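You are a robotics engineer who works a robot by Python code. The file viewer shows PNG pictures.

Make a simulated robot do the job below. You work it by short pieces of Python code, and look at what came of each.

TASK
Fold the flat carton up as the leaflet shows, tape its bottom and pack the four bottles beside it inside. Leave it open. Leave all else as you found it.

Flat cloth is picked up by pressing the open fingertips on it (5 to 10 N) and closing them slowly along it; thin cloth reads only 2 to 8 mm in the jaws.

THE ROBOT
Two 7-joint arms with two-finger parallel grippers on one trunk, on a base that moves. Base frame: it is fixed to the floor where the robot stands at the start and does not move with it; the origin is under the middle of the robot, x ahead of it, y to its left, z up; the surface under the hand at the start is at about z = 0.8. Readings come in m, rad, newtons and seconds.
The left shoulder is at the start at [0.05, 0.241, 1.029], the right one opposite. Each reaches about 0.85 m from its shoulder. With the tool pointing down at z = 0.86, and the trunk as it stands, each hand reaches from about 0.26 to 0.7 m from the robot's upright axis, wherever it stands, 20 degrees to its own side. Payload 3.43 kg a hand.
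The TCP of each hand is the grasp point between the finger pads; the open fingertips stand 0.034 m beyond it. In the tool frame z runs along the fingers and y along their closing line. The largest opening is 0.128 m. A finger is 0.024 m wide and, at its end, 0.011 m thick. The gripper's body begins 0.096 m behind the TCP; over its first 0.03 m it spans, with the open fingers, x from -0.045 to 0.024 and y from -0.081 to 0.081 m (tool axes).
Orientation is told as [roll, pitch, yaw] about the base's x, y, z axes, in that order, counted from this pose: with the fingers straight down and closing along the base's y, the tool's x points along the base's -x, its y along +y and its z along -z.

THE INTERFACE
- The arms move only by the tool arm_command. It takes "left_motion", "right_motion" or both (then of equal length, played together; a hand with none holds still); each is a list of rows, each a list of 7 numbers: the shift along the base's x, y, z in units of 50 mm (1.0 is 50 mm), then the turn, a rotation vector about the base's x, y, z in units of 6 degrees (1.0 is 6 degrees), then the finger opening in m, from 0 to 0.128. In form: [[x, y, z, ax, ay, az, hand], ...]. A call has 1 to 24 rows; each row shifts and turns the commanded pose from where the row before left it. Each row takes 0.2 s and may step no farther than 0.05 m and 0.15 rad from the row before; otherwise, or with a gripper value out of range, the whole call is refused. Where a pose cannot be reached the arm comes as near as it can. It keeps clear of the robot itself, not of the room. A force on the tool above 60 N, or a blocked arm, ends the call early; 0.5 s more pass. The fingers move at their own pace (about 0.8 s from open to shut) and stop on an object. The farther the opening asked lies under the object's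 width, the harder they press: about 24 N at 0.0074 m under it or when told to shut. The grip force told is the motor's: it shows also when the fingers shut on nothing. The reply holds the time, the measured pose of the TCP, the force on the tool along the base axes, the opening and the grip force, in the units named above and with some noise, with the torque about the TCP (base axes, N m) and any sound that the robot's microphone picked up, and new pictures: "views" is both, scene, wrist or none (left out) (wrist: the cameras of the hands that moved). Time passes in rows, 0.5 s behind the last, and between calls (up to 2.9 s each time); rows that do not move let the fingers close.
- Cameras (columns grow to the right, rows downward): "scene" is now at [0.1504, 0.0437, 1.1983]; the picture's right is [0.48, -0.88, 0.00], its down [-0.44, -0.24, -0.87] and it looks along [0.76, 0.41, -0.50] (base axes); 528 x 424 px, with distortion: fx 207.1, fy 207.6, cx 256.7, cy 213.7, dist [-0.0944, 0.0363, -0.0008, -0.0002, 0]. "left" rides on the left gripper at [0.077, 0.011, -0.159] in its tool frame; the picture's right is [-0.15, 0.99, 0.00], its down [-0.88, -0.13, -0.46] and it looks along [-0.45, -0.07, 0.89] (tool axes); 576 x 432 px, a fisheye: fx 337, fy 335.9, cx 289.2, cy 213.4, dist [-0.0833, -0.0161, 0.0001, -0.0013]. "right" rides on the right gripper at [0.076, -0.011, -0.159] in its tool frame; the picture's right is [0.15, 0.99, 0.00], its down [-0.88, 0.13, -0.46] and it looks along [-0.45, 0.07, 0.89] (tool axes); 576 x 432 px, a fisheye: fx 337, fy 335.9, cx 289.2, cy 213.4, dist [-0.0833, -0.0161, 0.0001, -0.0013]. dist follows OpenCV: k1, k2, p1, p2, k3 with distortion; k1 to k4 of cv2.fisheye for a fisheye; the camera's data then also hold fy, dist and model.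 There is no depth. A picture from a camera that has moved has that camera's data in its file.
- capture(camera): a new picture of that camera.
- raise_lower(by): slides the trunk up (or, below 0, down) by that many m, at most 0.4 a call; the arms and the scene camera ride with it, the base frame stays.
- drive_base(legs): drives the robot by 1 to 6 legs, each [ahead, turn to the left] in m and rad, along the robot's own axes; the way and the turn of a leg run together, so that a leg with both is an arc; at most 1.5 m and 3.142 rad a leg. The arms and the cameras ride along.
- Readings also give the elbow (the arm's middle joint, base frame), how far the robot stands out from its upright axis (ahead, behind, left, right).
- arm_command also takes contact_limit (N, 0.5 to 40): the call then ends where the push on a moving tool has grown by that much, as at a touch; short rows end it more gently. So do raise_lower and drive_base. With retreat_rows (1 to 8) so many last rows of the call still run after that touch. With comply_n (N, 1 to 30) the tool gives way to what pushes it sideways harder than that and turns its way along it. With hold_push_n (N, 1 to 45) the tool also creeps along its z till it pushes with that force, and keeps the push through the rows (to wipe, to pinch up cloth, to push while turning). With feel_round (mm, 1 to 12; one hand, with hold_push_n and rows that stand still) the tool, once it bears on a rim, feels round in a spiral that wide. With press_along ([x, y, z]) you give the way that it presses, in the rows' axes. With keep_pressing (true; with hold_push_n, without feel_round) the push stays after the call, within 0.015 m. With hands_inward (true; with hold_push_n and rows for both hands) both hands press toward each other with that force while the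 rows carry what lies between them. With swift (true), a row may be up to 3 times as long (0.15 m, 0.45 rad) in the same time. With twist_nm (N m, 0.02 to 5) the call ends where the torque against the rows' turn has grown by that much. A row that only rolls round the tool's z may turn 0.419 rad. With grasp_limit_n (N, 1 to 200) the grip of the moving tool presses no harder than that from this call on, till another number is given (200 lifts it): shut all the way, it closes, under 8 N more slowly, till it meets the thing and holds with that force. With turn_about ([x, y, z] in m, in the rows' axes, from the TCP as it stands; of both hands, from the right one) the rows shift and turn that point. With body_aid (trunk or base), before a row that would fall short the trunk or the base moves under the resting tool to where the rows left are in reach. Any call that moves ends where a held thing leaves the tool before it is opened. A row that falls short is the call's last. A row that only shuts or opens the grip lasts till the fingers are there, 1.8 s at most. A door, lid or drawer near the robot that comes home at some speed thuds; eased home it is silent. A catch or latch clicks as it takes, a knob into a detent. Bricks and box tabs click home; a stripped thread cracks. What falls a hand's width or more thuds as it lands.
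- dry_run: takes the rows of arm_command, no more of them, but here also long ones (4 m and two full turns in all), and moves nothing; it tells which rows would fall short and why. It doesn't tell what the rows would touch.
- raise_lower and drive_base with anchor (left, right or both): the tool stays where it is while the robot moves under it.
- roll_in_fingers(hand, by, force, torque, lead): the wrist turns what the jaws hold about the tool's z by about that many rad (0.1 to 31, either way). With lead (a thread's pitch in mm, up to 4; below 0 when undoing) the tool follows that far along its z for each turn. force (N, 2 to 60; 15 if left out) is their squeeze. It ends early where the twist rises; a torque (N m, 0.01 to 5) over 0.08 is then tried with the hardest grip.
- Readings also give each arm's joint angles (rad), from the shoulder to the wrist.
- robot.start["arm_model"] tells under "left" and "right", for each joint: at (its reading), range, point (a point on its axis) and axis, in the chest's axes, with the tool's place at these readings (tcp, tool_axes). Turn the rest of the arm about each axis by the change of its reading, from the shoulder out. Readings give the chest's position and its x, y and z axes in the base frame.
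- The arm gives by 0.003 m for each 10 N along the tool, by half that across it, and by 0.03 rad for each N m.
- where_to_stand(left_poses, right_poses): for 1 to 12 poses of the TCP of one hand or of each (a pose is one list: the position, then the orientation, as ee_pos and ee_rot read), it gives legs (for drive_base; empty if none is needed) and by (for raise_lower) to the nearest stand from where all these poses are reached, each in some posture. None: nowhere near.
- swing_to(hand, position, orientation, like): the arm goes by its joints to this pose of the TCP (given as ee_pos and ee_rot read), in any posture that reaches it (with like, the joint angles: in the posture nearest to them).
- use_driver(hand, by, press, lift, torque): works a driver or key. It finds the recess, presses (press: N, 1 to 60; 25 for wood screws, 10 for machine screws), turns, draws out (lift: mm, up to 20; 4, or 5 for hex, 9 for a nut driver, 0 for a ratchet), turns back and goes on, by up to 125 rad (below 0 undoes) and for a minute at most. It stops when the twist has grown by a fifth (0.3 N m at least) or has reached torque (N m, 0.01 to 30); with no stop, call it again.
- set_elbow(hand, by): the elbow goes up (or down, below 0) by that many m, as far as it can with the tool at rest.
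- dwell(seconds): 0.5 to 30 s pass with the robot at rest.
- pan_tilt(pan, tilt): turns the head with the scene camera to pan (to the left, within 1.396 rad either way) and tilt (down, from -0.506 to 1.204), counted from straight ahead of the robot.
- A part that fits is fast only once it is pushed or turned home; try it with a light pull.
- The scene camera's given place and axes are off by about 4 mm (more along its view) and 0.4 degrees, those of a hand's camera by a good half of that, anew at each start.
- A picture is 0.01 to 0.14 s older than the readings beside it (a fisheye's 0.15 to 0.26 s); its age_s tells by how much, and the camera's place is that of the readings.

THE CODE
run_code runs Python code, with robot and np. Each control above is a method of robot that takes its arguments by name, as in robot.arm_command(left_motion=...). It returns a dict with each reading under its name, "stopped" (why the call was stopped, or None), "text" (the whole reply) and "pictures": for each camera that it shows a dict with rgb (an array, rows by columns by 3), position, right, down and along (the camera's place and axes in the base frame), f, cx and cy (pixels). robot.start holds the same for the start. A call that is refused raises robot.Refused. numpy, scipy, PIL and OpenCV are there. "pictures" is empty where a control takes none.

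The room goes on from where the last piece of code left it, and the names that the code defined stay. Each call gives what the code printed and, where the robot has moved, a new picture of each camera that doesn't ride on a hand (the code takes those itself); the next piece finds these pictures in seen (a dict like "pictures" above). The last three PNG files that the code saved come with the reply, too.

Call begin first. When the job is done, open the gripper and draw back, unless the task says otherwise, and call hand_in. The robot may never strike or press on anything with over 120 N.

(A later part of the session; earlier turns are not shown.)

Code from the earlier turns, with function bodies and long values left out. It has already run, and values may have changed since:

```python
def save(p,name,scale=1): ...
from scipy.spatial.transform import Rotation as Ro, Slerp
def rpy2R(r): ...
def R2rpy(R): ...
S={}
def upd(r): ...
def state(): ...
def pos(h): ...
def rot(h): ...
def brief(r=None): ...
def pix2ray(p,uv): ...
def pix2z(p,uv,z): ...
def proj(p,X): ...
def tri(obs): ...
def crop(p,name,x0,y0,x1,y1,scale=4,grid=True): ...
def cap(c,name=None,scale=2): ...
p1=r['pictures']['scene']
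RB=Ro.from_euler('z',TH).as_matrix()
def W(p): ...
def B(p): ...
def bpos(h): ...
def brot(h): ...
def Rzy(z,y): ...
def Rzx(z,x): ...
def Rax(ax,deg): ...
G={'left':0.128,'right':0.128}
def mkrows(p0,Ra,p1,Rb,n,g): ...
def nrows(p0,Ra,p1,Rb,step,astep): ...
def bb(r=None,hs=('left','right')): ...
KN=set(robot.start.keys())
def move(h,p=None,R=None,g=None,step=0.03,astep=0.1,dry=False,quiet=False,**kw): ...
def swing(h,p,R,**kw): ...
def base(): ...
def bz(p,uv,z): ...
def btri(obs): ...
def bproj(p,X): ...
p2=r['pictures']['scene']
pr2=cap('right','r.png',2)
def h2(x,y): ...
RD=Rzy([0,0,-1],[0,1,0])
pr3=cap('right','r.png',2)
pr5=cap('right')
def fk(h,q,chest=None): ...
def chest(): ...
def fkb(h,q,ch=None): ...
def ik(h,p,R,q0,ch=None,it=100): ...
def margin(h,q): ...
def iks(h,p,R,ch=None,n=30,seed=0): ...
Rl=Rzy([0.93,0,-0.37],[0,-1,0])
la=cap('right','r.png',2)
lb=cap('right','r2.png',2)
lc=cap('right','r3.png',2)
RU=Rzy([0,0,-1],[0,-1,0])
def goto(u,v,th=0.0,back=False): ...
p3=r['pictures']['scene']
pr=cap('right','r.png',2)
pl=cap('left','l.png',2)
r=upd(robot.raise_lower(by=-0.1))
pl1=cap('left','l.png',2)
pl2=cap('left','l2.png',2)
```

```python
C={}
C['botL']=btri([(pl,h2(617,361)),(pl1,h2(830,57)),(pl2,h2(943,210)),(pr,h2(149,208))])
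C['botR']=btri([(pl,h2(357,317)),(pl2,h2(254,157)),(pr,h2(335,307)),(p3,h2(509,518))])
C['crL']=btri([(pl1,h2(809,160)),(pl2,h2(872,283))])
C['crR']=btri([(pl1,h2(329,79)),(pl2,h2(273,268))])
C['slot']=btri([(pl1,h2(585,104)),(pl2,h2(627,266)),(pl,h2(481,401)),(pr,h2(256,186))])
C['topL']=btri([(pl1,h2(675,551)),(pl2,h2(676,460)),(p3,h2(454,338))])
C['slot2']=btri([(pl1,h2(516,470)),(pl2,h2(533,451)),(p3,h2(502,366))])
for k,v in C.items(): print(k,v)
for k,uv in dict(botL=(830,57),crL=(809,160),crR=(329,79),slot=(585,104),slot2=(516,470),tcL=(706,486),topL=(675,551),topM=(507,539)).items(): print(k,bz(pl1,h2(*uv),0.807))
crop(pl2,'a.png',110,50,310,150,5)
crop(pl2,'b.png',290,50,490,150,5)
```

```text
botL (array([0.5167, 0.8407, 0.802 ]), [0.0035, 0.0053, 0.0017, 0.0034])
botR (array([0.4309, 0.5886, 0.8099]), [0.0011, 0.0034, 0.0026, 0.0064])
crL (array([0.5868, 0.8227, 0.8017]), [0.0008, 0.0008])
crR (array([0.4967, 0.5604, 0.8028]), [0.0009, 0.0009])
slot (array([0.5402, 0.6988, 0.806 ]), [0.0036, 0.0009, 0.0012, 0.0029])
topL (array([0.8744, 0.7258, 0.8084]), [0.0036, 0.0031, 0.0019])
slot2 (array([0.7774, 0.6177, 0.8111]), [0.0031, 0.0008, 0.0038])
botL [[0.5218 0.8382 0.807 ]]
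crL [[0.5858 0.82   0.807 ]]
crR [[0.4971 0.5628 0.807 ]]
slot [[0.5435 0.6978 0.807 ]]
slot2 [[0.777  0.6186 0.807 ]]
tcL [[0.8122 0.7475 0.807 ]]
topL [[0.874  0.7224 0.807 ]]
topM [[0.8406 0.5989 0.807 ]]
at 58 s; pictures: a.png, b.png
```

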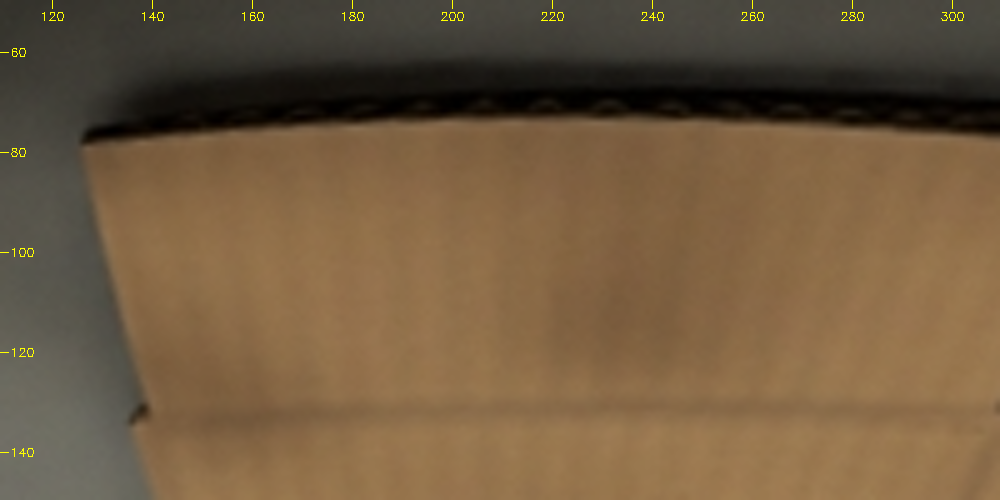

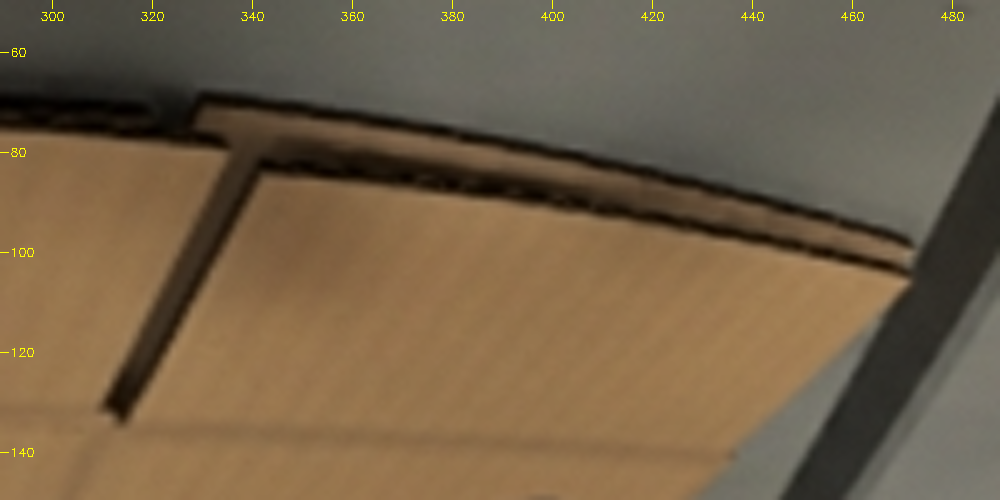

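```python
Rlow=Rax([0,0,1],-18.7)@Rax([0,1,0],-62)@RD
print(iks('left',[0.47,0.72,0.85],Rlow)[:2])
r=move('left',[0.47,0.72,0.85],Rlow,dry=True)
print(0.85+ (Rlow@np.array([0.077,0.011,-0.159]))[2], np.array([0.47,0.72,0.85])+Rlow@np.array([0.077,0.011,-0.159]))
```

```text
[(np.float64(0.23630961842435028), array([-0.1116, -0.1215, -0.057 ,  2.277 ,  0.2322, -1.148 , -0.3604])), (np.float64(0.23621120541385832), array([-0.0941,  0.0522, -0.1439,  2.2771,  0.2253, -1.1072, -0.1665]))]
every row is in reach
0.8566590138328193 [0.3063 0.787  0.8567]
at 58 s; pictures: scene
```

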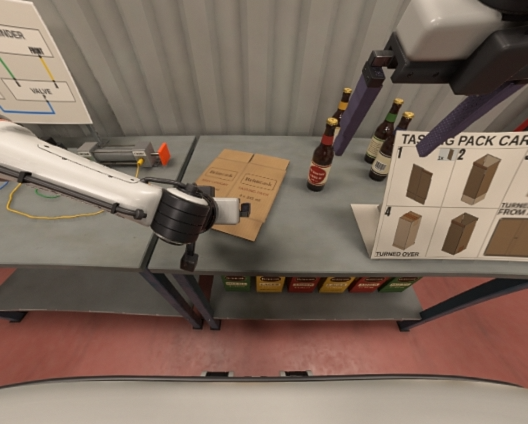

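```python
Rlow=Rax([0,0,1],-18.7)@Rax([0,1,0],-70)@RD
move('left',[0.46,0.72,0.848],Rlow,step=0.02)
pl3=cap('left','l2.png',2)
crop(pl3,'a.png',120,20,460,140,3)
```

```text
left p [0.4607 0.7209 0.8462] z [ 0.89  -0.301 -0.344] y [ 0.32   0.947 -0.001] F [-0.2 -0.3 -0.4] T [ 0.05 -0.02  0.  ] w 0.128 gf 0.0
  > left joints allow a turn about the tool's z of: [5.236, -3.316]
at 60 s; pictures: scene, l2.png, a.png
```

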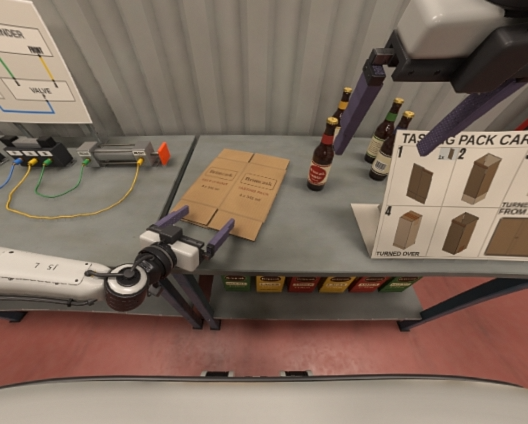

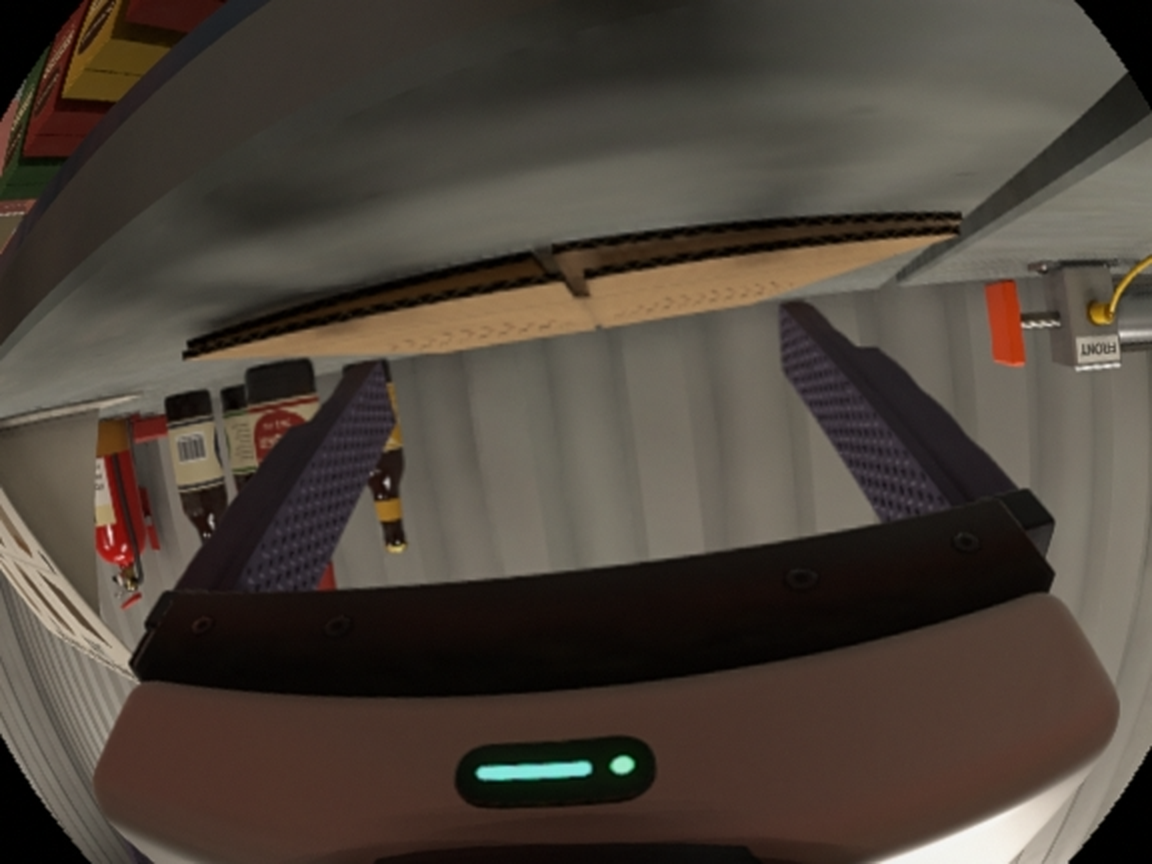

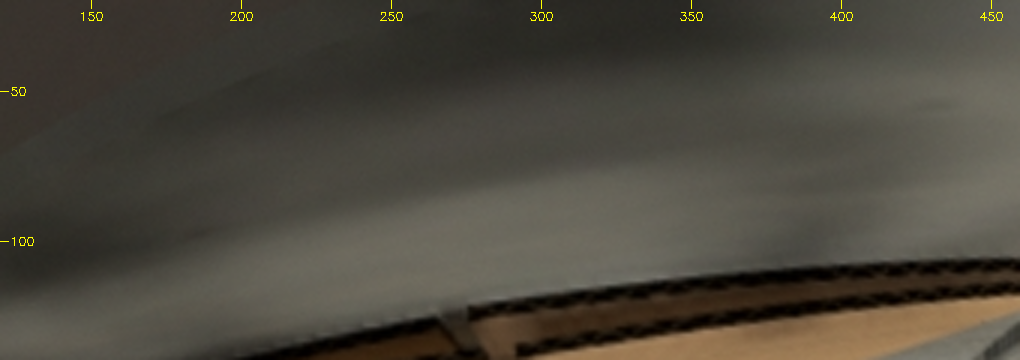

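```python
move('left',[0.47,0.72,0.92],Rax([0,0,1],-18.7)@Rax([0,1,0],-45)@RD)
# camera on the outer side for both hands
RLo=Rzx([0,0,-1],[0,1,0]); RRo=Rzx([0,0,-1],[0,-1,0])
print(iks('left',[0.55,0.78,0.84],RLo)[:3]); print(iks('right',[0.55,0.47,0.84],RRo)[:3])
print(S['left_joint angles'],S['right_joint angles'],chest()[0])
move('left',[0.45,0.76,0.93],Rax([0,0,1],-18.7)@RD,g=0.1)
move('left',None,RLo,dry=True)
```

```text
left p [0.471  0.7194 0.9217] z [ 0.669 -0.227 -0.708] y [0.324 0.946 0.004] F [ 0.3  1.4 -0.4] T [ 0.01 -0.01  0.01] w 0.128 gf 0.1
  > left joints allow a turn about the tool's z of: [4.712, -3.142]
[(np.float64(0.428584470565025), array([ 1.8012,  0.4237, -2.137 ,  1.2088, -1.1878,  1.2232,  2.1976])), (np.float64(0.19513419022039336), array([ 1.1745,  0.4144, -0.9746,  1.2081,  1.0673, -1.812 , -0.9791])), (np.float64(0.1659907111558272), array([ 1.1456,  0.3953, -0.9146,  1.2083,  1.015 , -1.8411, -0.9967]))]
[(np.float64(0.517888432160388), array([ 1.7566,  0.2809, -2.0477,  1.1847, -1.2307,  1.2565,  2.4065])), (np.float64(0.20165851507857946), array([ 1.9087,  0.1711, -2.364 ,  1.1843,  2.2273, -1.0895, -0.8337])), (np.float64(0.1980953890951629), array([ 1.199 ,  0.2633, -1.0308,  1.1837,  1.06  , -1.809 , -0.7823]))]
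[2.012, 0.846, -2.169, 2.288, 0.773, -0.897, 1.436] [2.304, 0.846, -1.66, 1.983, -1.26, 1.655, 1.136] [-0.0151  0.569   1.1155]
left p [0.4493 0.7596 0.9287] z [ 0.002 -0.001 -1.   ] y [0.323 0.946 0.   ] F [-0.6  0.2  0. ] T [-0.   -0.02 -0.01] w 0.0998 gf 0.0
  > left joints allow a turn about the tool's z of: [3.665, -2.618]
every row is in reach
at 64 s; pictures: scene
```

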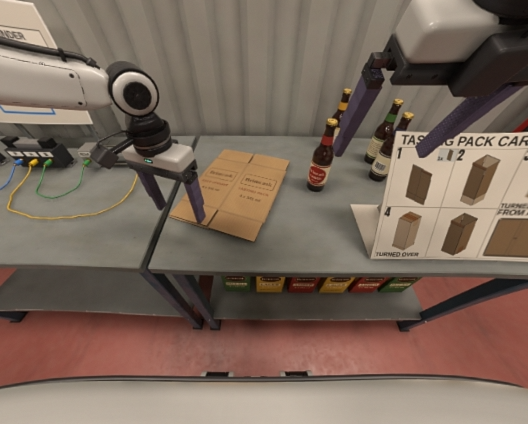

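```python
move('left',[0.41,0.76,0.86],RD,g=0.1)
r=move('left',[0.41,0.76,0.82],RD,step=0.003,contact_limit=3)
r=state(); bb(r,('left',))
move('left',[0.41,0.76,0.88],RD)
```

```text
left p [0.4106 0.7605 0.8602] z [ 0.003 -0.002 -1.   ] y [-0.005  1.    -0.002] F [-0.4 -0.3  0.3] T [ 0.   -0.01  0.02] w 0.0998 gf 0.0
  > left joints allow a turn about the tool's z of: [4.014, -2.094]
left p [0.4105 0.7603 0.8342] z [ 0.005  0.    -1.   ] y [-0.004  1.     0.   ] F [ 0.2 -0.5  0.2] T [ 0.04 -0.    0.02] w 0.0998 gf 0.2
STOPPED stopped in row 11 (left hand): the force on the tool changed by as much as was asked; the commanded pose now lies on the row's line, as far along as the tool got
  > left joints allow a turn about the tool's z of: [4.014, -1.92]
  > stopped in row 11 (left hand): the force on the tool changed by as much as was asked; the commanded pose now lies on the row's line, as far along as the tool got
left p [0.4107 0.7602 0.8342] z [ 0.005 -0.002 -1.   ] y [-0.004  1.    -0.002] F [-0.7  0.5  1.3] T [ 0.02 -0.    0.04] w 0.0998 gf 0.0
  > left_mean force: [-0.33, 0.05, 0.33]
  > right_mean force: [-0.14, -0.11, 0.0]
left p [0.4091 0.7615 0.8802] z [-0.001 -0.004 -1.   ] y [ 0.004  1.    -0.004] F [-0.3  0.1 -0.9] T [0.01 0.   0.04] w 0.0998 gf 0.1
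  > left joints allow a turn about the tool's z of: [4.014, -2.094]
at 69 s; pictures: scene
```

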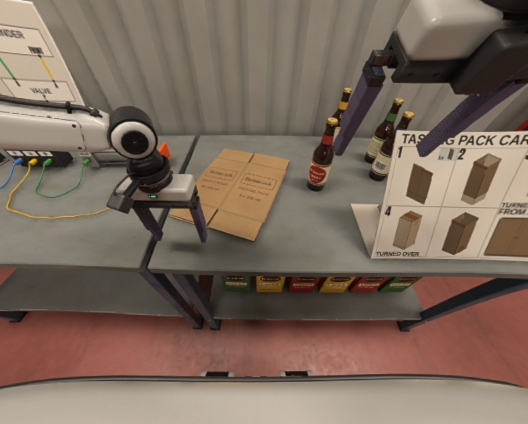

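```python
CMD={}
def sync(*hs):
    state()
    for h in hs or('left','right'): CMD[h]=(bpos(h),brot(h))
sync()
def bb(r=None,hs=('left','right')):
    for h in hs:
        R=brot(h)
        print(h[0].upper(),'p',bpos(h),'z',R[:,2].round(2),'x',R[:,0].round(2),'F',B(S[h+'_wrist_force']).round(1),'T',B(S[h+'_wrist_torque']).round(2),'w',S[h+'_grip_width'],'gf',S[h+'_gripper_force'])
    if r is not None:
        if r.get('stopped'): print('STOPPED',r['stopped'])
        for l in r['text'].split('\n'):
            k=l.split(':')[0]
            if k not in KN and not l.startswith('at ') and 'joints allow' not in l and not l.startswith('stopped') and 'mean force' not in l: print('  >',l)
def mf(h,t=1.0):
    r=upd(robot.dwell(seconds=t)); return B(r[h+'_mean force'])
def torows(h,wps,start=None):
    p,R=start or CMD[h]; rows=[]
    for (p1,R1,g) in wps:
        rows+=mkrows(p,R,p1,R1,1,g); p,R=np.array(p1,float),R1
    return rows
def lin(h,p=None,R=None,g=None,step=0.03,astep=0.1,n=None,start=None):
    p0,Ra=start or CMD[h]
    p=p0 if p is None else np.array(p,float); R=Ra if R is None else R
    g=G[h] if g is None else g
    n=n or nrows(p0,Ra,p,R,step,astep)
    rv=Ro.from_matrix(R@Ra.T).as_rotvec()
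    return [(p0+(p-p0)*k/n,Ro.from_rotvec(rv*k/n).as_matrix()@Ra,g) for k in range(1,n+1)]
class Halt(Exception): pass
def path(left=None,right=None,quiet=False,dry=False,**kw):
    d={h:list(w) for h,w in(('left',left),('right',right)) if w}
    n=max(len(w) for w in d.values())
    for h,w in d.items(): w+= [w[-1]]*(n-len(w))
    if dry:
        k=int(np.ceil(n/24)); idx=list(range(n-1,-1,-k))[::-1]
        r=robot.dry_run(**{h+'_motion':torows(h,[w[i] for i in idx]) for h,w in d.items()}); print(r['text']); return r
    for i in range(0,n,24):
        r=upd(robot.arm_command(**{h+'_motion':torows(h,w[i:i+24]) for h,w in d.items()},**kw))
        short='out of reach' in r['text']
        for h,w in d.items():
            e=w[i:i+24][-1]; CMD[h]=(np.array(e[0],float),e[1]); G[h]=e[2]
        if r['stopped'] or short or any(k in kw for k in('hold_push_n','comply_n','body_aid')):
            for h in d: CMD[h]=(bpos(h),brot(h))
        if r['stopped'] or short: break
    if not quiet or short or r['stopped']: bb(r,tuple(d))
    if short: raise Halt('out of reach')
    if r['stopped'] and 'contact_limit' not in kw and 'twist_nm' not in kw: raise Halt('stopped')
    return r
def move(h,p=None,R=None,g=None,step=0.03,astep=0.1,n=None,**kw):
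    return path(**{h:lin(h,p,R,g,step,astep,n)},**kw)
def rel(h,d,**kw): return move(h,CMD[h][0]+np.array(d,float),**kw)
def grip(h,g,n=1,**kw): return path(**{h:[(CMD[h][0],CMD[h][1],g)]*n},**kw)
def swing(h,p,R,**kw):
    r=upd(robot.swing_to(hand=h,position=[float(x) for x in W(p)],orientation=[float(x) for x in R2rpy(RB@R)],**kw)); bb(r,(h,)); sync(h); return r
def lift(by,**kw):
    r=upd(robot.raise_lower(by=by,**kw)); sync(); print('chest',chest()[0],r['stopped']); return r
def drive(legs,**kw):
    r=upd(robot.drive_base(legs=[[float(a),float(b)] for a,b in legs],**kw)); sync(); print('base',base(),r['stopped']); return r
def Q(h): return np.array(S[h+'_joint angles'])
def RZ(d): return Rax([0,0,1],d)
def RY(d): return Rax([0,1,0],d)
def RX(d): return Rax([1,0,0],d)
ax=np.array([0.947,-0.321,0]); cm=np.array([0.5435,0.6978,0])+ax*0.06
print(cm)
move('left',[cm[0],cm[1],0.88],RZ(-18.7)@RD,g=0.128)
r=move('left',[cm[0],cm[1],0.83],step=0.003,contact_limit=3)
print(mf('left'))
```

```text
[0.6003 0.6785 0.    ]
L p [0.5997 0.6764 0.8802] z [-0.01  0.   -1.  ] x [-0.95  0.32  0.01] F [-0.7  0.2  0.2] T [ 0.01 -0.03 -0.01] w 0.1282 gf 0.1
L p [0.6009 0.6754 0.8454] z [-0.  0. -1.] x [-0.95  0.32  0.  ] F [-0.9  0.   1.1] T [-0.03 -0.01  0.  ] w 0.1282 gf 0.1
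STOPPED stopped in row 14 (left hand): the force on the tool changed by as much as was asked; the commanded pose now lies on the row's line, as far along as the tool got
[-0.1113 -0.2757  0.31  ]
at 76 s; pictures: scene
```

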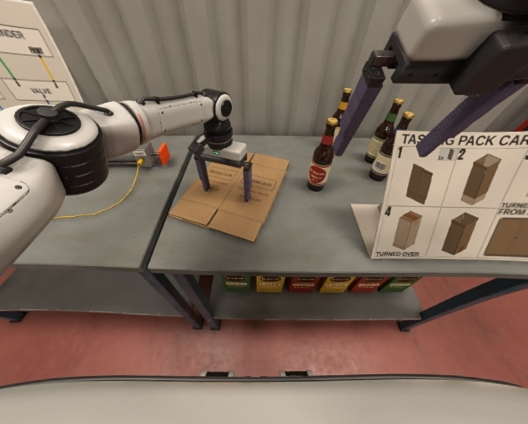

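```python
sync('left')
rel('left',[0,0,-0.0015]); print(mf('left'))
z=CMD['left'][0][2]
move('left',[0.52,0.64,z],RD,step=0.006,astep=0.025)
print(mf('left'))
move('left',[0.52,0.64,1.0],RY(-5)@RD)
pl=cap('left','l.png',2)
```

```text
L p [0.6017 0.6787 0.8437] z [-0.  0. -1.] x [-0.95  0.32  0.  ] F [-0.8  0.1  0.4] T [-0.08  0.01 -0.04] w 0.1282 gf 0.1
[-0.681   0.3132  2.37  ]
L p [0.5219 0.64   0.8465] z [ 0.    0.01 -1.  ] x [-1.  0. -0.] F [1.9 1.3 4.5] T [ 0.02 -0.06 -0.03] w 0.1281 gf 0.1
[1.9891 0.9064 4.96  ]
L p [0.5191 0.6414 0.9992] z [ 0.09  0.   -1.  ] x [-1.    0.   -0.09] F [ 0.5 -0.   0.4] T [-0.01 -0.06  0.02] w 0.1282 gf 0.1
at 83 s; pictures: scene, l.png
```

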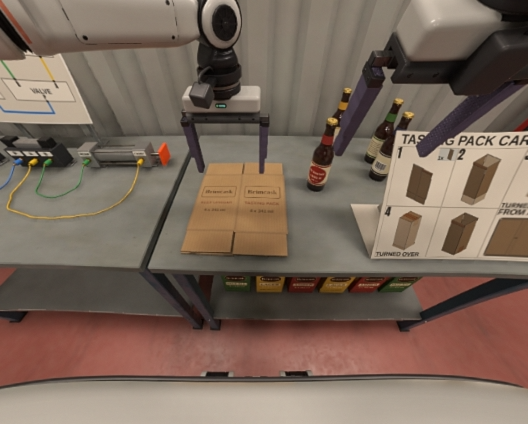

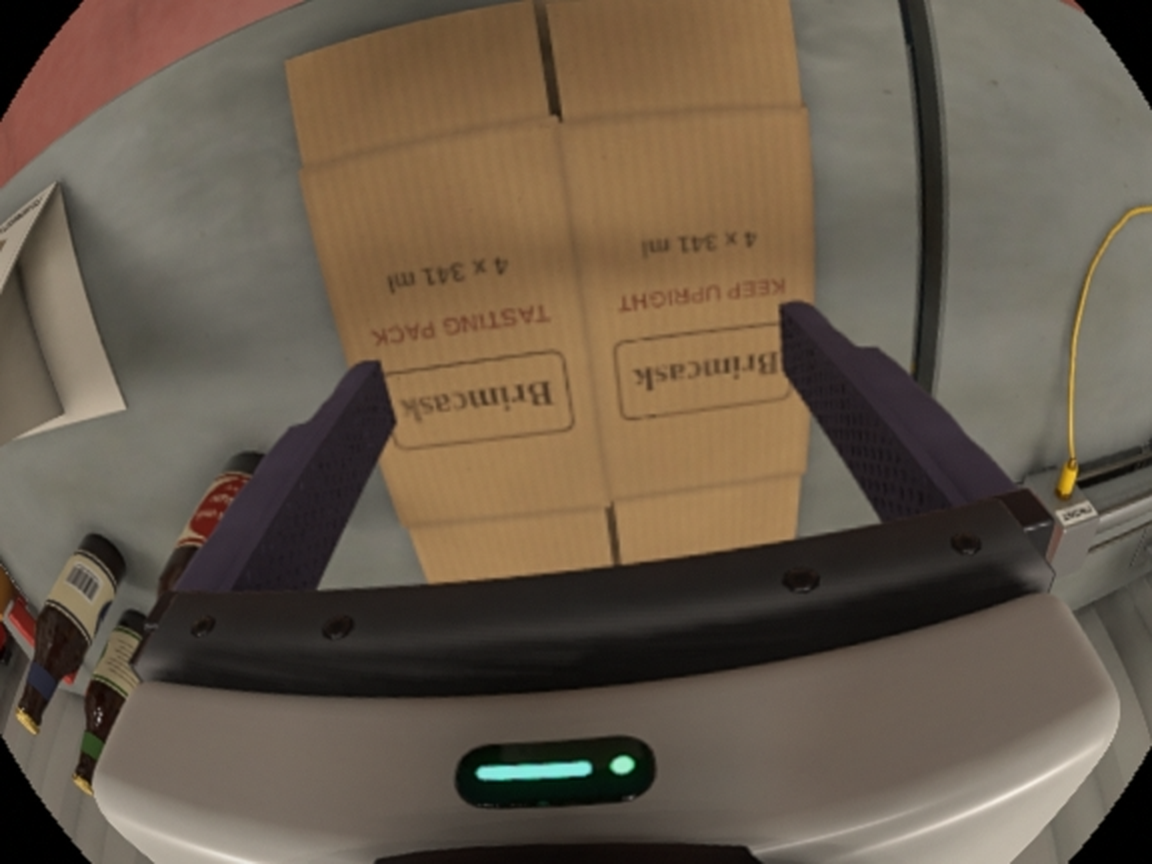

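```python
for k,uv in dict(crL=(806,107),crR=(300,170),slot=(557,118),slot2=(610,505),tcL=(806,473),tcR=(402,526),botR=(286,62)).items(): print(k,bz(pl,h2(*uv),0.809))
def clear(h,q=None,ch=None):
    q=Q(h) if q is None else q
    p,R,P=fkb(h,q,ch)
    segs=[(P[1],P[3],0.06),(P[3],P[5],0.045),(P[5],p-R[:,2]*0.1,0.05)]
    pts=[]
    for a,b,rad in segs:
        for t in np.linspace(0,1,10): pts.append((a+(b-a)*t,rad))
    pts.append((p+R@np.array([0.077,0,-0.165]),0.03))
    for y in(-0.06,0.06): pts.append((p+R@np.array([-0.01,y,-0.115]),0.04))
    out={}
    L=np.array([[0.383+0.15*t,v,0.81+0.26*t] for t in np.linspace(0,1,10) for v in np.linspace(-0.122,0.293,15)])
    out['leaf']=min(np.linalg.norm(L-x,axis=1).min()-rad for x,rad in pts)
    for k,b in BOT.items():
        out[k]=min(min(np.linalg.norm(x-[b[0],b[1],z])-rad-rb for z,rb in((0.83,.03),(0.88,.03),(0.93,.03),(0.97,.018),(1.015,.014))) for x,rad in pts)
    out['tab']=min([x[2]-rad-0.8 for x,rad in pts if x[0]>0.35-rad]+[1])
    return {k:round(float(v),3) for k,v in out.items()}
BOT=dict(red=(0.661,0.3946),blue=(0.7195,0.156),green=(0.8273,0.142),yellow=(0.9122,0.2847))
move('left',[0.53,0.80,0.93],RLo,g=0.09)
move('right',[0.5,0.46,1.1],RRo,g=0.09)
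print(Q('right'),clear('right'))
move('right',[0.53,0.465,0.93],RRo,g=0.09)
print(Q('right'),clear('right'))
pl=cap('left','l.png',2);pr=cap('right','r.png',2)
```

```text
crL [[0.4622 0.7737 0.809 ]]
crR [[0.4542 0.5024 0.809 ]]
slot [[0.4578 0.6429 0.809 ]]
slot2 [[0.7029 0.6384 0.809 ]]
tcL [[0.6997 0.7709 0.809 ]]
tcR [[0.7007 0.4961 0.809 ]]
botR [[0.3887 0.5069 0.809 ]]
L p [0.5299 0.8006 0.9286] z [ 0. -0. -1.] x [ 0.  1. -0.] F [-0.4  0.2  0. ] T [ 0.03 -0.01 -0.02] w 0.09 gf 0.0
R p [0.4985 0.4601 1.1006] z [-0.01 -0.   -1.  ] x [-0. -1.  0.] F [-0.3 -0.  -0.2] T [-0.01 -0.01 -0.01] w 0.0901 gf 0.1
[ 2.182  0.34  -1.864  1.204 -1.009  1.721  2.421] {'leaf': 0.166, 'red': 0.183, 'blue': 0.353, 'green': 0.416, 'yellow': 0.393, 'tab': 0.35}
R p [0.5282 0.4652 0.9313] z [-0. -0. -1.] x [ 0. -1.  0.] F [-0.1  0.3  1.2] T [-0.03 -0.03 -0.01] w 0.0901 gf 0.0
[ 1.92   0.346 -1.986  1.299 -1.168  1.398  2.447] {'leaf': 0.068, 'red': 0.057, 'blue': 0.265, 'green': 0.349, 'yellow': 0.32, 'tab': 0.18}
at 93 s; pictures: scene, l.png, r.png
```

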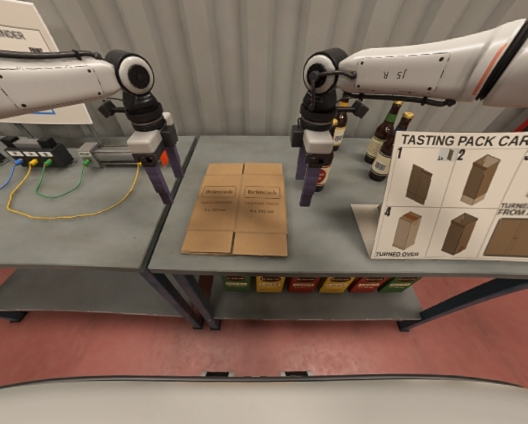

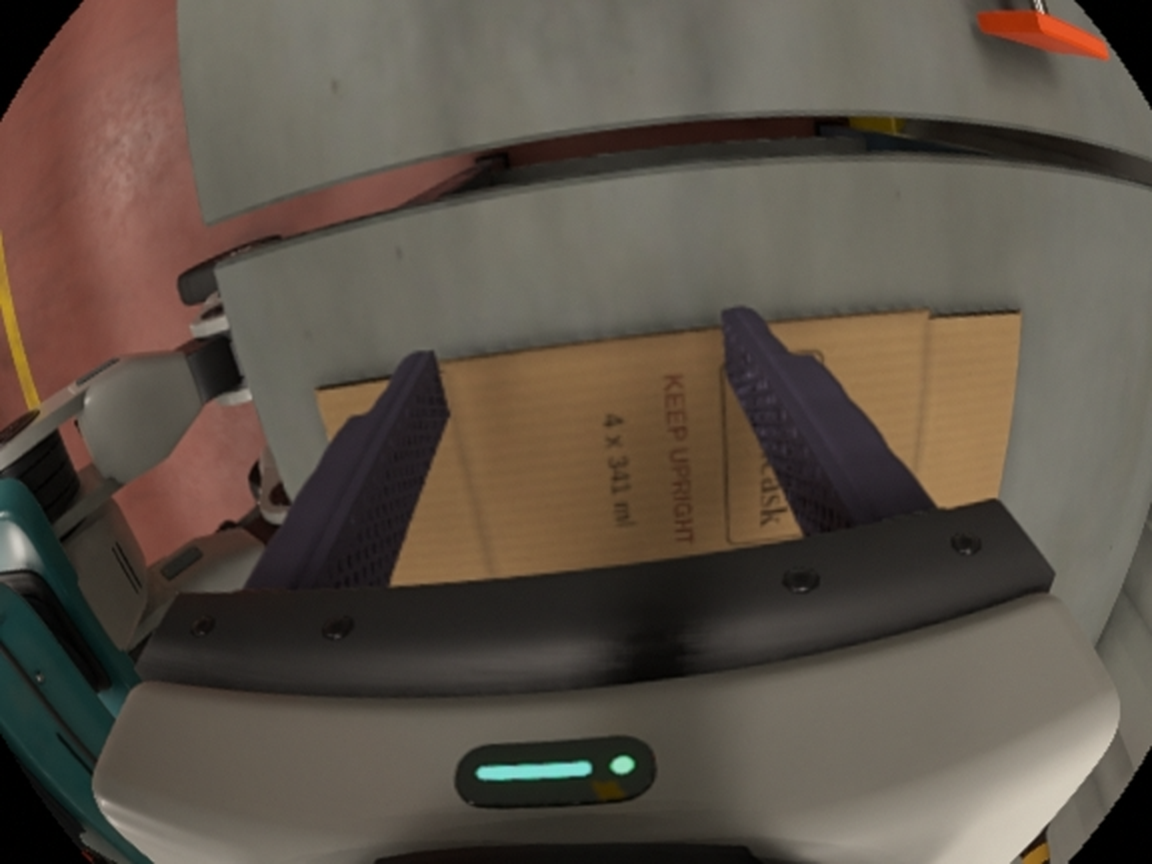

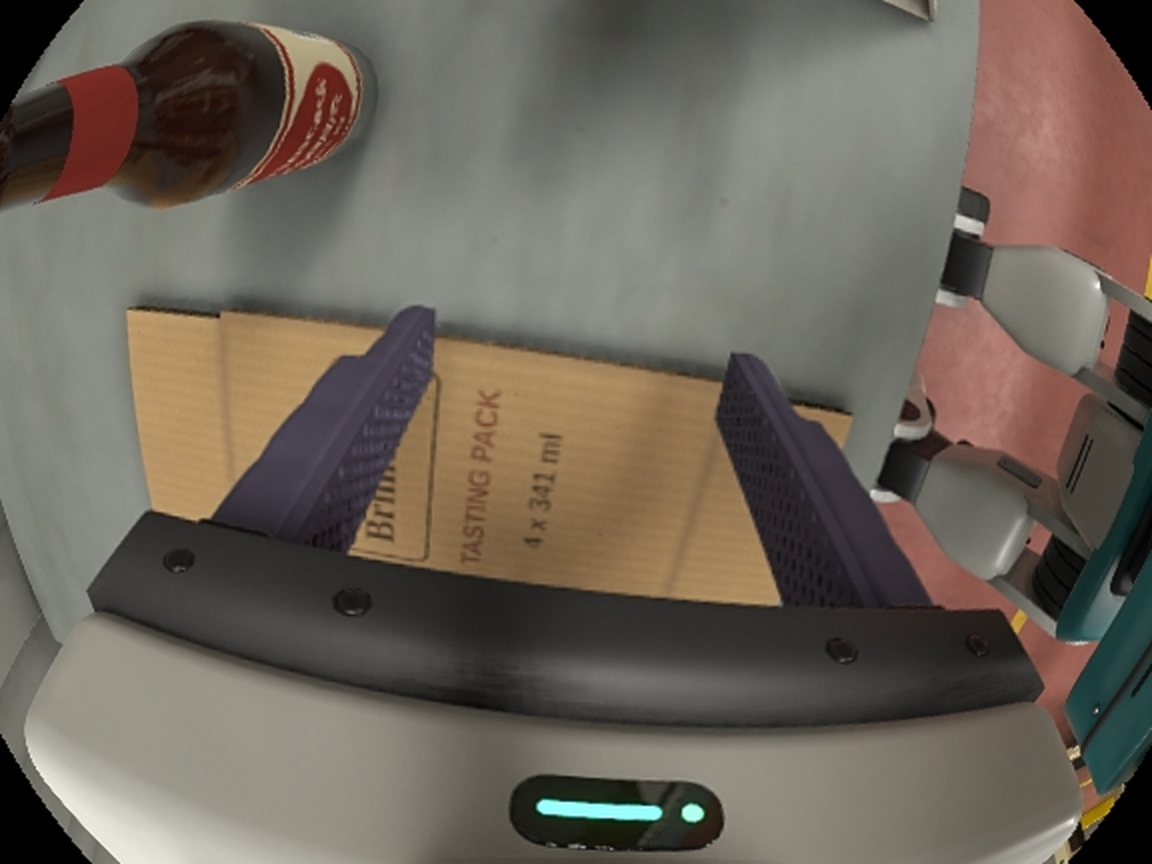

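```python
def toolcam(h):
    s=1 if h=='left' else -1
    return dict(position=np.array([0.077 if s>0 else 0.076,0.011*s,-0.159]),right=np.array([-0.15*s,0.99,0]),down=np.array([-0.88,-0.13*s,-0.46]),along=np.array([-0.45,-0.07*s,0.89]),f=337,fy=335.9,cx=289.2,cy=213.4,dist=[-0.0833,-0.0161,0.0001,-0.0013],model='fisheye')
def onplane(p,uv,n,d,bench=False):
    r=pix2ray(p,uv)[0];o=np.array(p['position'])
    if bench: r=B(r);o=B(o)
    n=np.array(n,float)
    return o+r*(d-o@n)/(r@n)
tc=toolcam('right')
for uv in[(377,303),(375,371),(270,535)]: print(onplane(tc,h2(*uv),[0,1,0],-0.064))
for uv in[(787,364),(771,426),(858,607)]: print(onplane(tc,h2(*uv),[0,1,0],0.064))
print(bz(pl,h2(600,336),0.806),bz(pl,h2(926,310),0.806),bz(pr,h2(580,357),0.808),bz(pr,h2(221,312),0.808))
path(left=lin('left',[0.54,0.80,0.838],RLo,0.09,n=6),right=lin('right',[0.54,0.475,0.837],RRo,0.09,n=6))
print(clear('right'))
```

```text
[ 0.0118 -0.064   0.0344]
[-0.0117 -0.064   0.0351]
[-0.0118 -0.064  -0.0553]
[0.0134 0.064  0.0271]
[-0.0077  0.064   0.0256]
[-0.0091  0.064  -0.0596]
[[0.5365 0.7793 0.806 ]] [[0.6992 0.774  0.806 ]] [[0.5234 0.497  0.808 ]] [[0.7027 0.4945 0.808 ]]
L p [0.5406 0.7989 0.8379] z [ 0. -0. -1.] x [ 0.  1. -0.] F [-0.  -0.2  0.5] T [ 0.02 -0.02 -0.02] w 0.09 gf 0.1
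R p [0.5374 0.4737 0.8386] z [-0. -0. -1.] x [ 0. -1.  0.] F [-0.3 -0.5 -0.5] T [ 0.   -0.01  0.03] w 0.0901 gf 0.2
{'leaf': 0.083, 'red': 0.042, 'blue': 0.25, 'green': 0.332, 'yellow': 0.302, 'tab': 0.089}
at 95 s; pictures: scene
```

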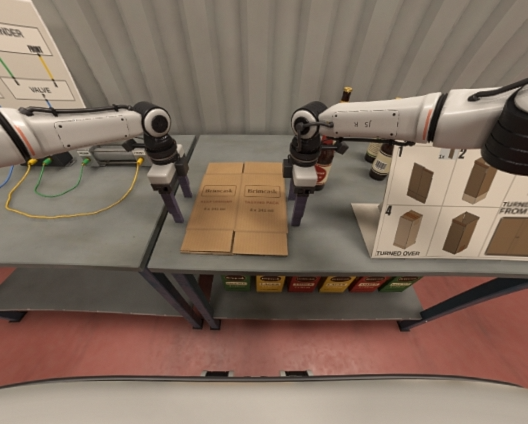

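```python
sync()
path(left=lin('left',[0.54,0.79,0.8352],RLo,0.09,n=3),right=lin('right',[0.54,0.478,0.8352],RRo,0.09,n=3))
print(mf('left'),mf('right'))
r=move('right',[0.54,0.497,0.8352],step=0.001,contact_limit=3)
r=upd(robot.dwell(seconds=1)); print(B(r['left_mean force']),B(r['right_mean force'])); bb()
```

```text
L p [0.5383 0.7917 0.8359] z [ 0. -0. -1.] x [ 0.  1. -0.] F [ 0.  -0.1  0.1] T [-0.02 -0.02  0.01] w 0.09 gf 0.1
R p [0.5407 0.4795 0.8352] z [ 0. -0. -1.] x [-0. -1.  0.] F [-0.4 -0.7 -0.3] T [-0.01 -0.01 -0.01] w 0.0901 gf 0.0
[-0.069  -0.5053  0.27  ] [0.114  0.0955 0.12  ]
R p [0.5405 0.4939 0.834 ] z [ 0.01  0.   -1.  ] x [-0.01 -1.   -0.  ] F [ 0.1 -0.7 -0.3] T [-0.03 -0.   -0.02] w 0.0901 gf 0.6
STOPPED stopped in row 18 (right hand): the force on the tool changed by as much as was asked; the commanded pose now lies on the row's line, as far along as the tool got
[-0.4074  0.7556 -0.16  ] [ 0.3752 -0.6396 -0.09  ]
L p [0.5392 0.7926 0.8354] z [ 0.  0. -1.] x [0. 1. 0.] F [0.4 0.8 0.1] T [0.06 0.02 0.01] w 0.0901 gf 0.2
R p [0.5403 0.493  0.8344] z [ 0.01  0.   -1.  ] x [-0.01 -1.   -0.  ] F [ 0.1 -0.5  0.3] T [-0.03  0.01  0.  ] w 0.0901 gf 0.3
at 104 s; pictures: scene
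```

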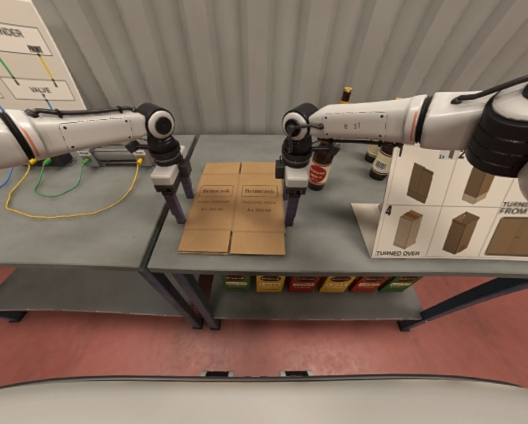

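```python
sync()
def arcR(th,pre=0.002): 
    t=np.radians(th); return np.array([0.54,0.493+0.131*(1-np.cos(t))+pre,0.8345+0.131*(np.sin(t)-np.sin(np.radians(2)))])
def ff(t=1.0):
    r=upd(robot.dwell(seconds=t)); return B(r['left_mean force']).round(2),B(r['right_mean force']).round(2)
move('right',arcR(2),RRo,n=2,quiet=True); print(ff())
path(right=[(arcR(t),RRo,0.09) for t in np.arange(3,12.1,1)]); print(ff())
path(right=[(arcR(t),RRo,0.09) for t in np.arange(14,30.1,2)]); print(ff())
r=upd(robot.pan_tilt(pan=0.1,tilt=0.7)); ps=r['pictures']['scene']; crop(ps,'s.png',150,130,390,330,4)
```

```text
(array([-0.82,  2.6 ,  0.22]), array([ 0.84, -2.97,  0.01]))
R p [0.5412 0.4948 0.8567] z [-0. -0. -1.] x [-0. -1.  0.] F [ 0.7 -3.7 -0.5] T [-0.1   0.01 -0.18] w 0.0904 gf 0.5
(array([-1.01,  3.2 , -0.44]), array([ 0.75, -3.21, -0.34]))
R p [0.5404 0.5064 0.8956] z [-0.   -0.02 -1.  ] x [-0.01 -1.    0.02] F [  1.5 -11.7   2.2] T [-0.34  0.06 -0.11] w 0.0902 gf 0.1
(array([-0.98, 10.46,  0.36]), array([  0.86, -11.71,   2.12]))
at 114 s; pictures: scene, s.png
```

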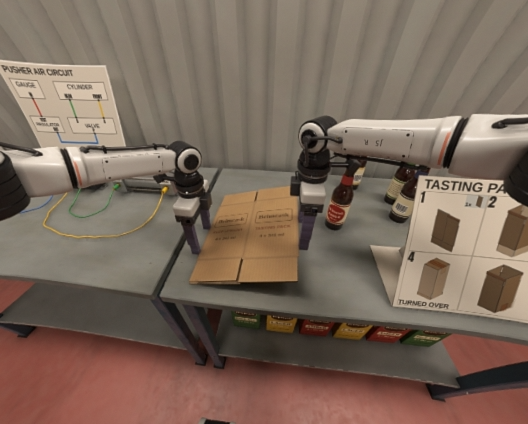

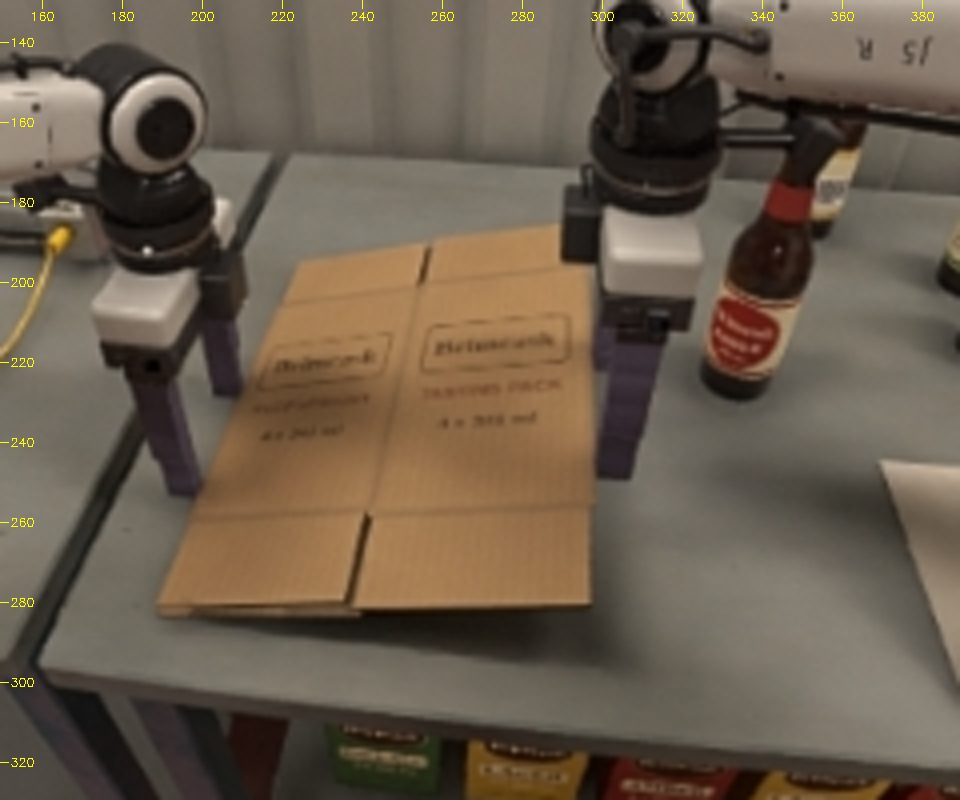

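```python
# keep the diagonal, come down to a lower slope
def diagR(D,h):  # right TCP for commanded diagonal D and lift h
    return np.array([0.54,0.7806-np.sqrt(D*D-h*h)-0.012,0.8345+h])
c=CMD['right'][0]; h0=c[2]-0.8345; D0=np.hypot(0.7806-0.012-c[1],h0); print(D0,h0)
path(right=[(diagR(D0,h),RRo,0.09) for h in np.linspace(h0,0.035,8)[1:]]); print(ff())
for D in np.arange(D0-0.001,D0-0.0061,-0.001):
    move('right',diagR(D,0.035),RRo,quiet=True); f=ff(0.6); print(round(D,4),f,bpos('right'),bpos('left'))
    if abs(f[1][1])>18: break
ps=cap('scene'); crop(ps,'s.png',150,130,390,330,4)
```

```text
0.26319859368869186 0.06092816593197237
R p [0.5402 0.5021 0.8693] z [-0.   -0.01 -1.  ] x [-0.01 -1.    0.01] F [ 0.8 -9.6  0.9] T [-0.29  0.04 -0.18] w 0.0902 gf 0.5
(array([-1.51, 10.31,  0.52]), array([ 1.  , -9.4 ,  0.61]))
0.2622 (array([-1.15, 10.28,  0.5 ]), array([  1.29, -10.79,   0.77])) [0.5402 0.502  0.8692] [0.539  0.7974 0.8361]
0.2612 (array([-1.03, 10.47,  0.5 ]), array([  1.15, -12.54,   1.12])) [0.5405 0.5023 0.8692] [0.539  0.7977 0.8361]
0.2602 (array([-1.44, 11.95,  1.09]), array([  0.99, -13.75,   1.25])) [0.5407 0.5041 0.8698] [0.5394 0.7998 0.8353]
0.2592 (array([-1.31, 12.57,  0.7 ]), array([  1.39, -14.24,   1.26])) [0.5396 0.5033 0.8698] [0.5394 0.8001 0.8353]
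0.2582 (array([-1.23, 12.92,  0.99]), array([  0.86, -14.37,   1.43])) [0.5399 0.5036 0.8698] [0.5386 0.7996 0.8355]
0.2572 (array([-1.09, 13.59,  0.62]), array([  1.14, -16.28,   1.54])) [0.5411 0.5055 0.8688] [0.5397 0.8001 0.837 ]
at 122 s; pictures: scene, s.png
```

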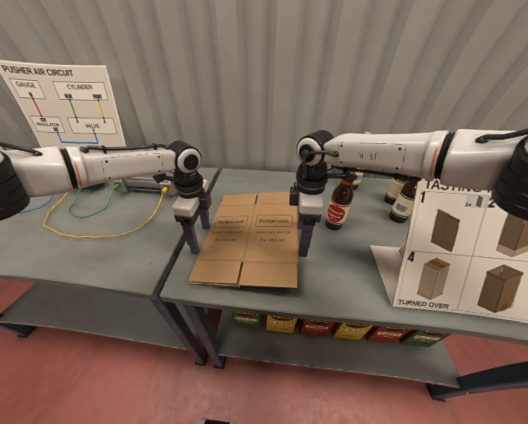

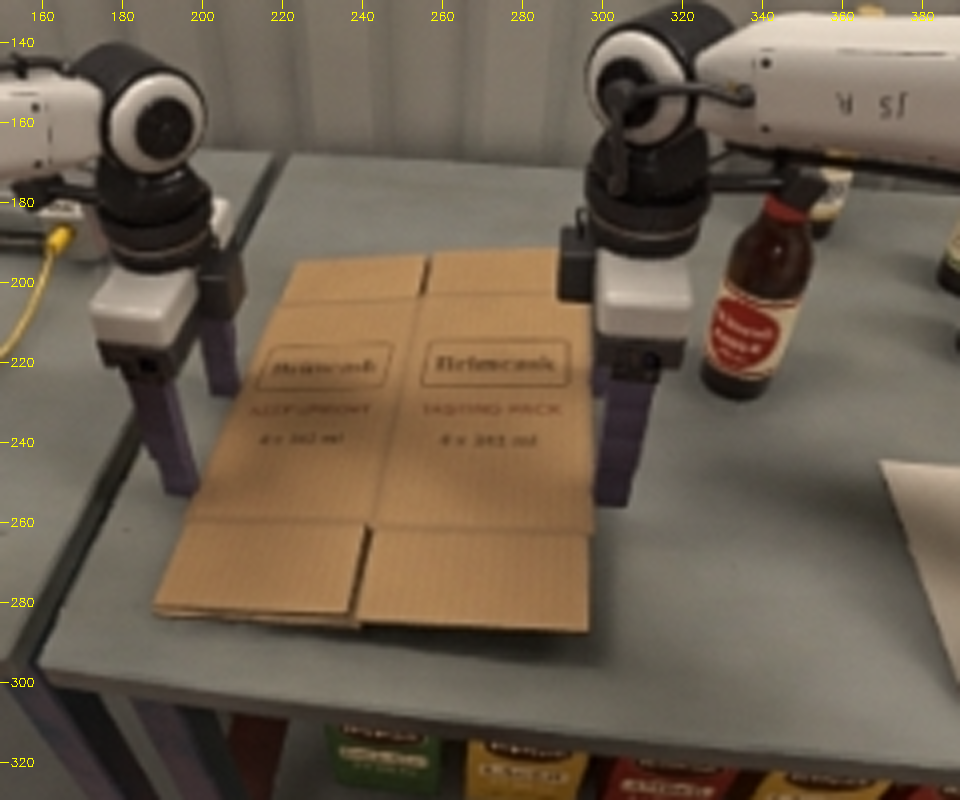

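```python
D1=0.2572
path(right=[(diagR(D1,h),RRo,0.09) for h in np.linspace(0.035,0.05,4)[1:]],quiet=True); print(ff())
for D in np.arange(D1-0.002,D1-0.0161,-0.002):
    move('right',diagR(D,0.05),RRo,quiet=True); f=ff(0.6); print(round(D,4),f,bpos('right'),bpos('left'),np.linalg.norm(bpos('right')-bpos('left')+[0,0.024,0]).round(4))
    if abs(f[1][1])>24 or abs(f[1][1])<12: break
ps=cap('scene'); crop(ps,'s.png',150,130,390,330,4)
```

```text
(array([-1.03, 14.98,  0.98]), array([  0.98, -15.1 ,   1.87]))
0.2552 (array([-0.96, 15.87,  0.69]), array([  1.28, -17.81,   2.37])) [0.5409 0.507  0.8848] [0.5389 0.8018 0.8344] 0.2754
0.2532 (array([-0.5 , 17.41,  1.15]), array([  0.83, -19.54,   2.61])) [0.5418 0.5093 0.8851] [0.5392 0.8025 0.8354] 0.2738
0.2512 (array([-0.75, 18.61,  0.95]), array([  0.54, -20.7 ,   3.13])) [0.5406 0.5104 0.8851] [0.5395 0.8031 0.8362] 0.2731
0.2492 (array([-0.67, 21.31,  1.68]), array([  0.54, -23.66,   3.45])) [0.5418 0.5117 0.885 ] [0.5386 0.8035 0.8354] 0.2724
0.2472 (array([-0.38, 21.67,  1.22]), array([  0.46, -24.12,   4.08])) [0.541  0.5126 0.8848] [0.5384 0.8064 0.8368] 0.274
at 129 s; pictures: scene, s.png
```

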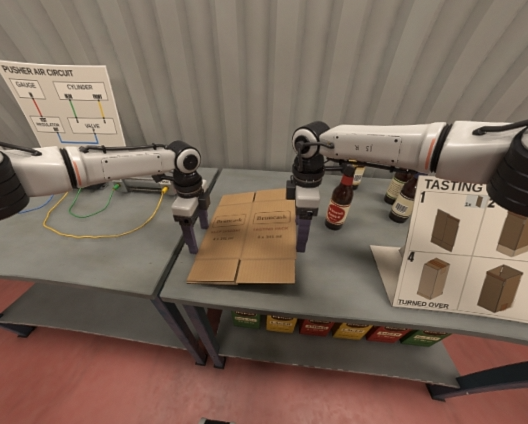

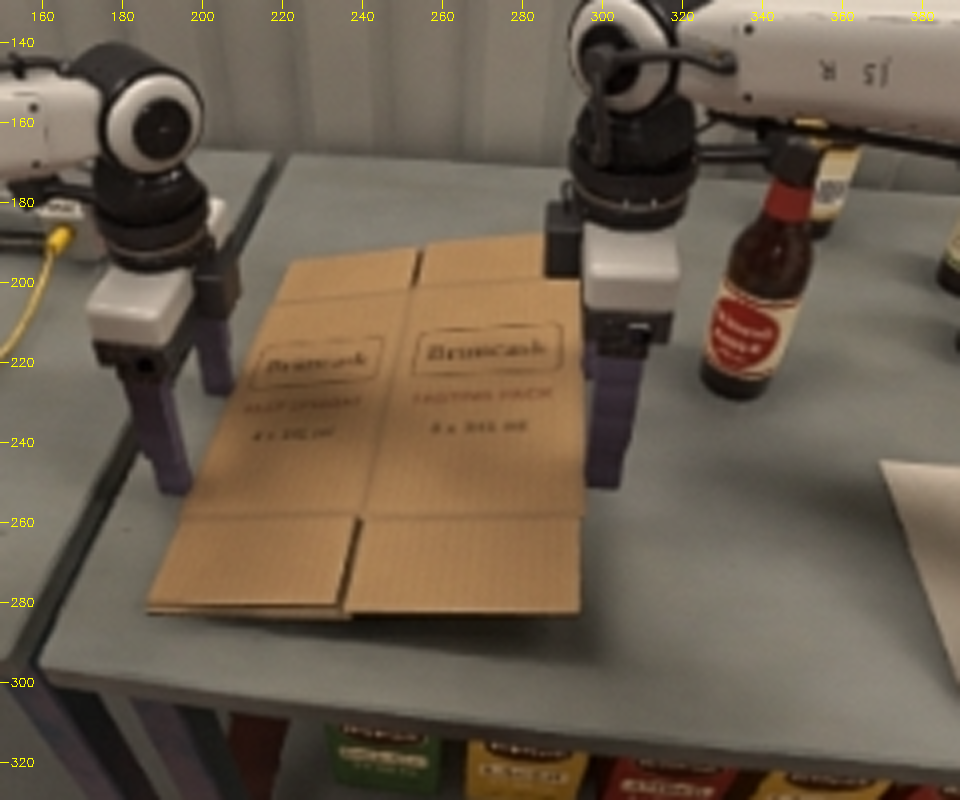

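```python
pl=cap('left','l.png',2);pr=cap('right','r.png',2)
crop(ps,'s.png',180,240,310,300,8)
```

```text
at 129 s; pictures: l.png, r.png, s.png
```

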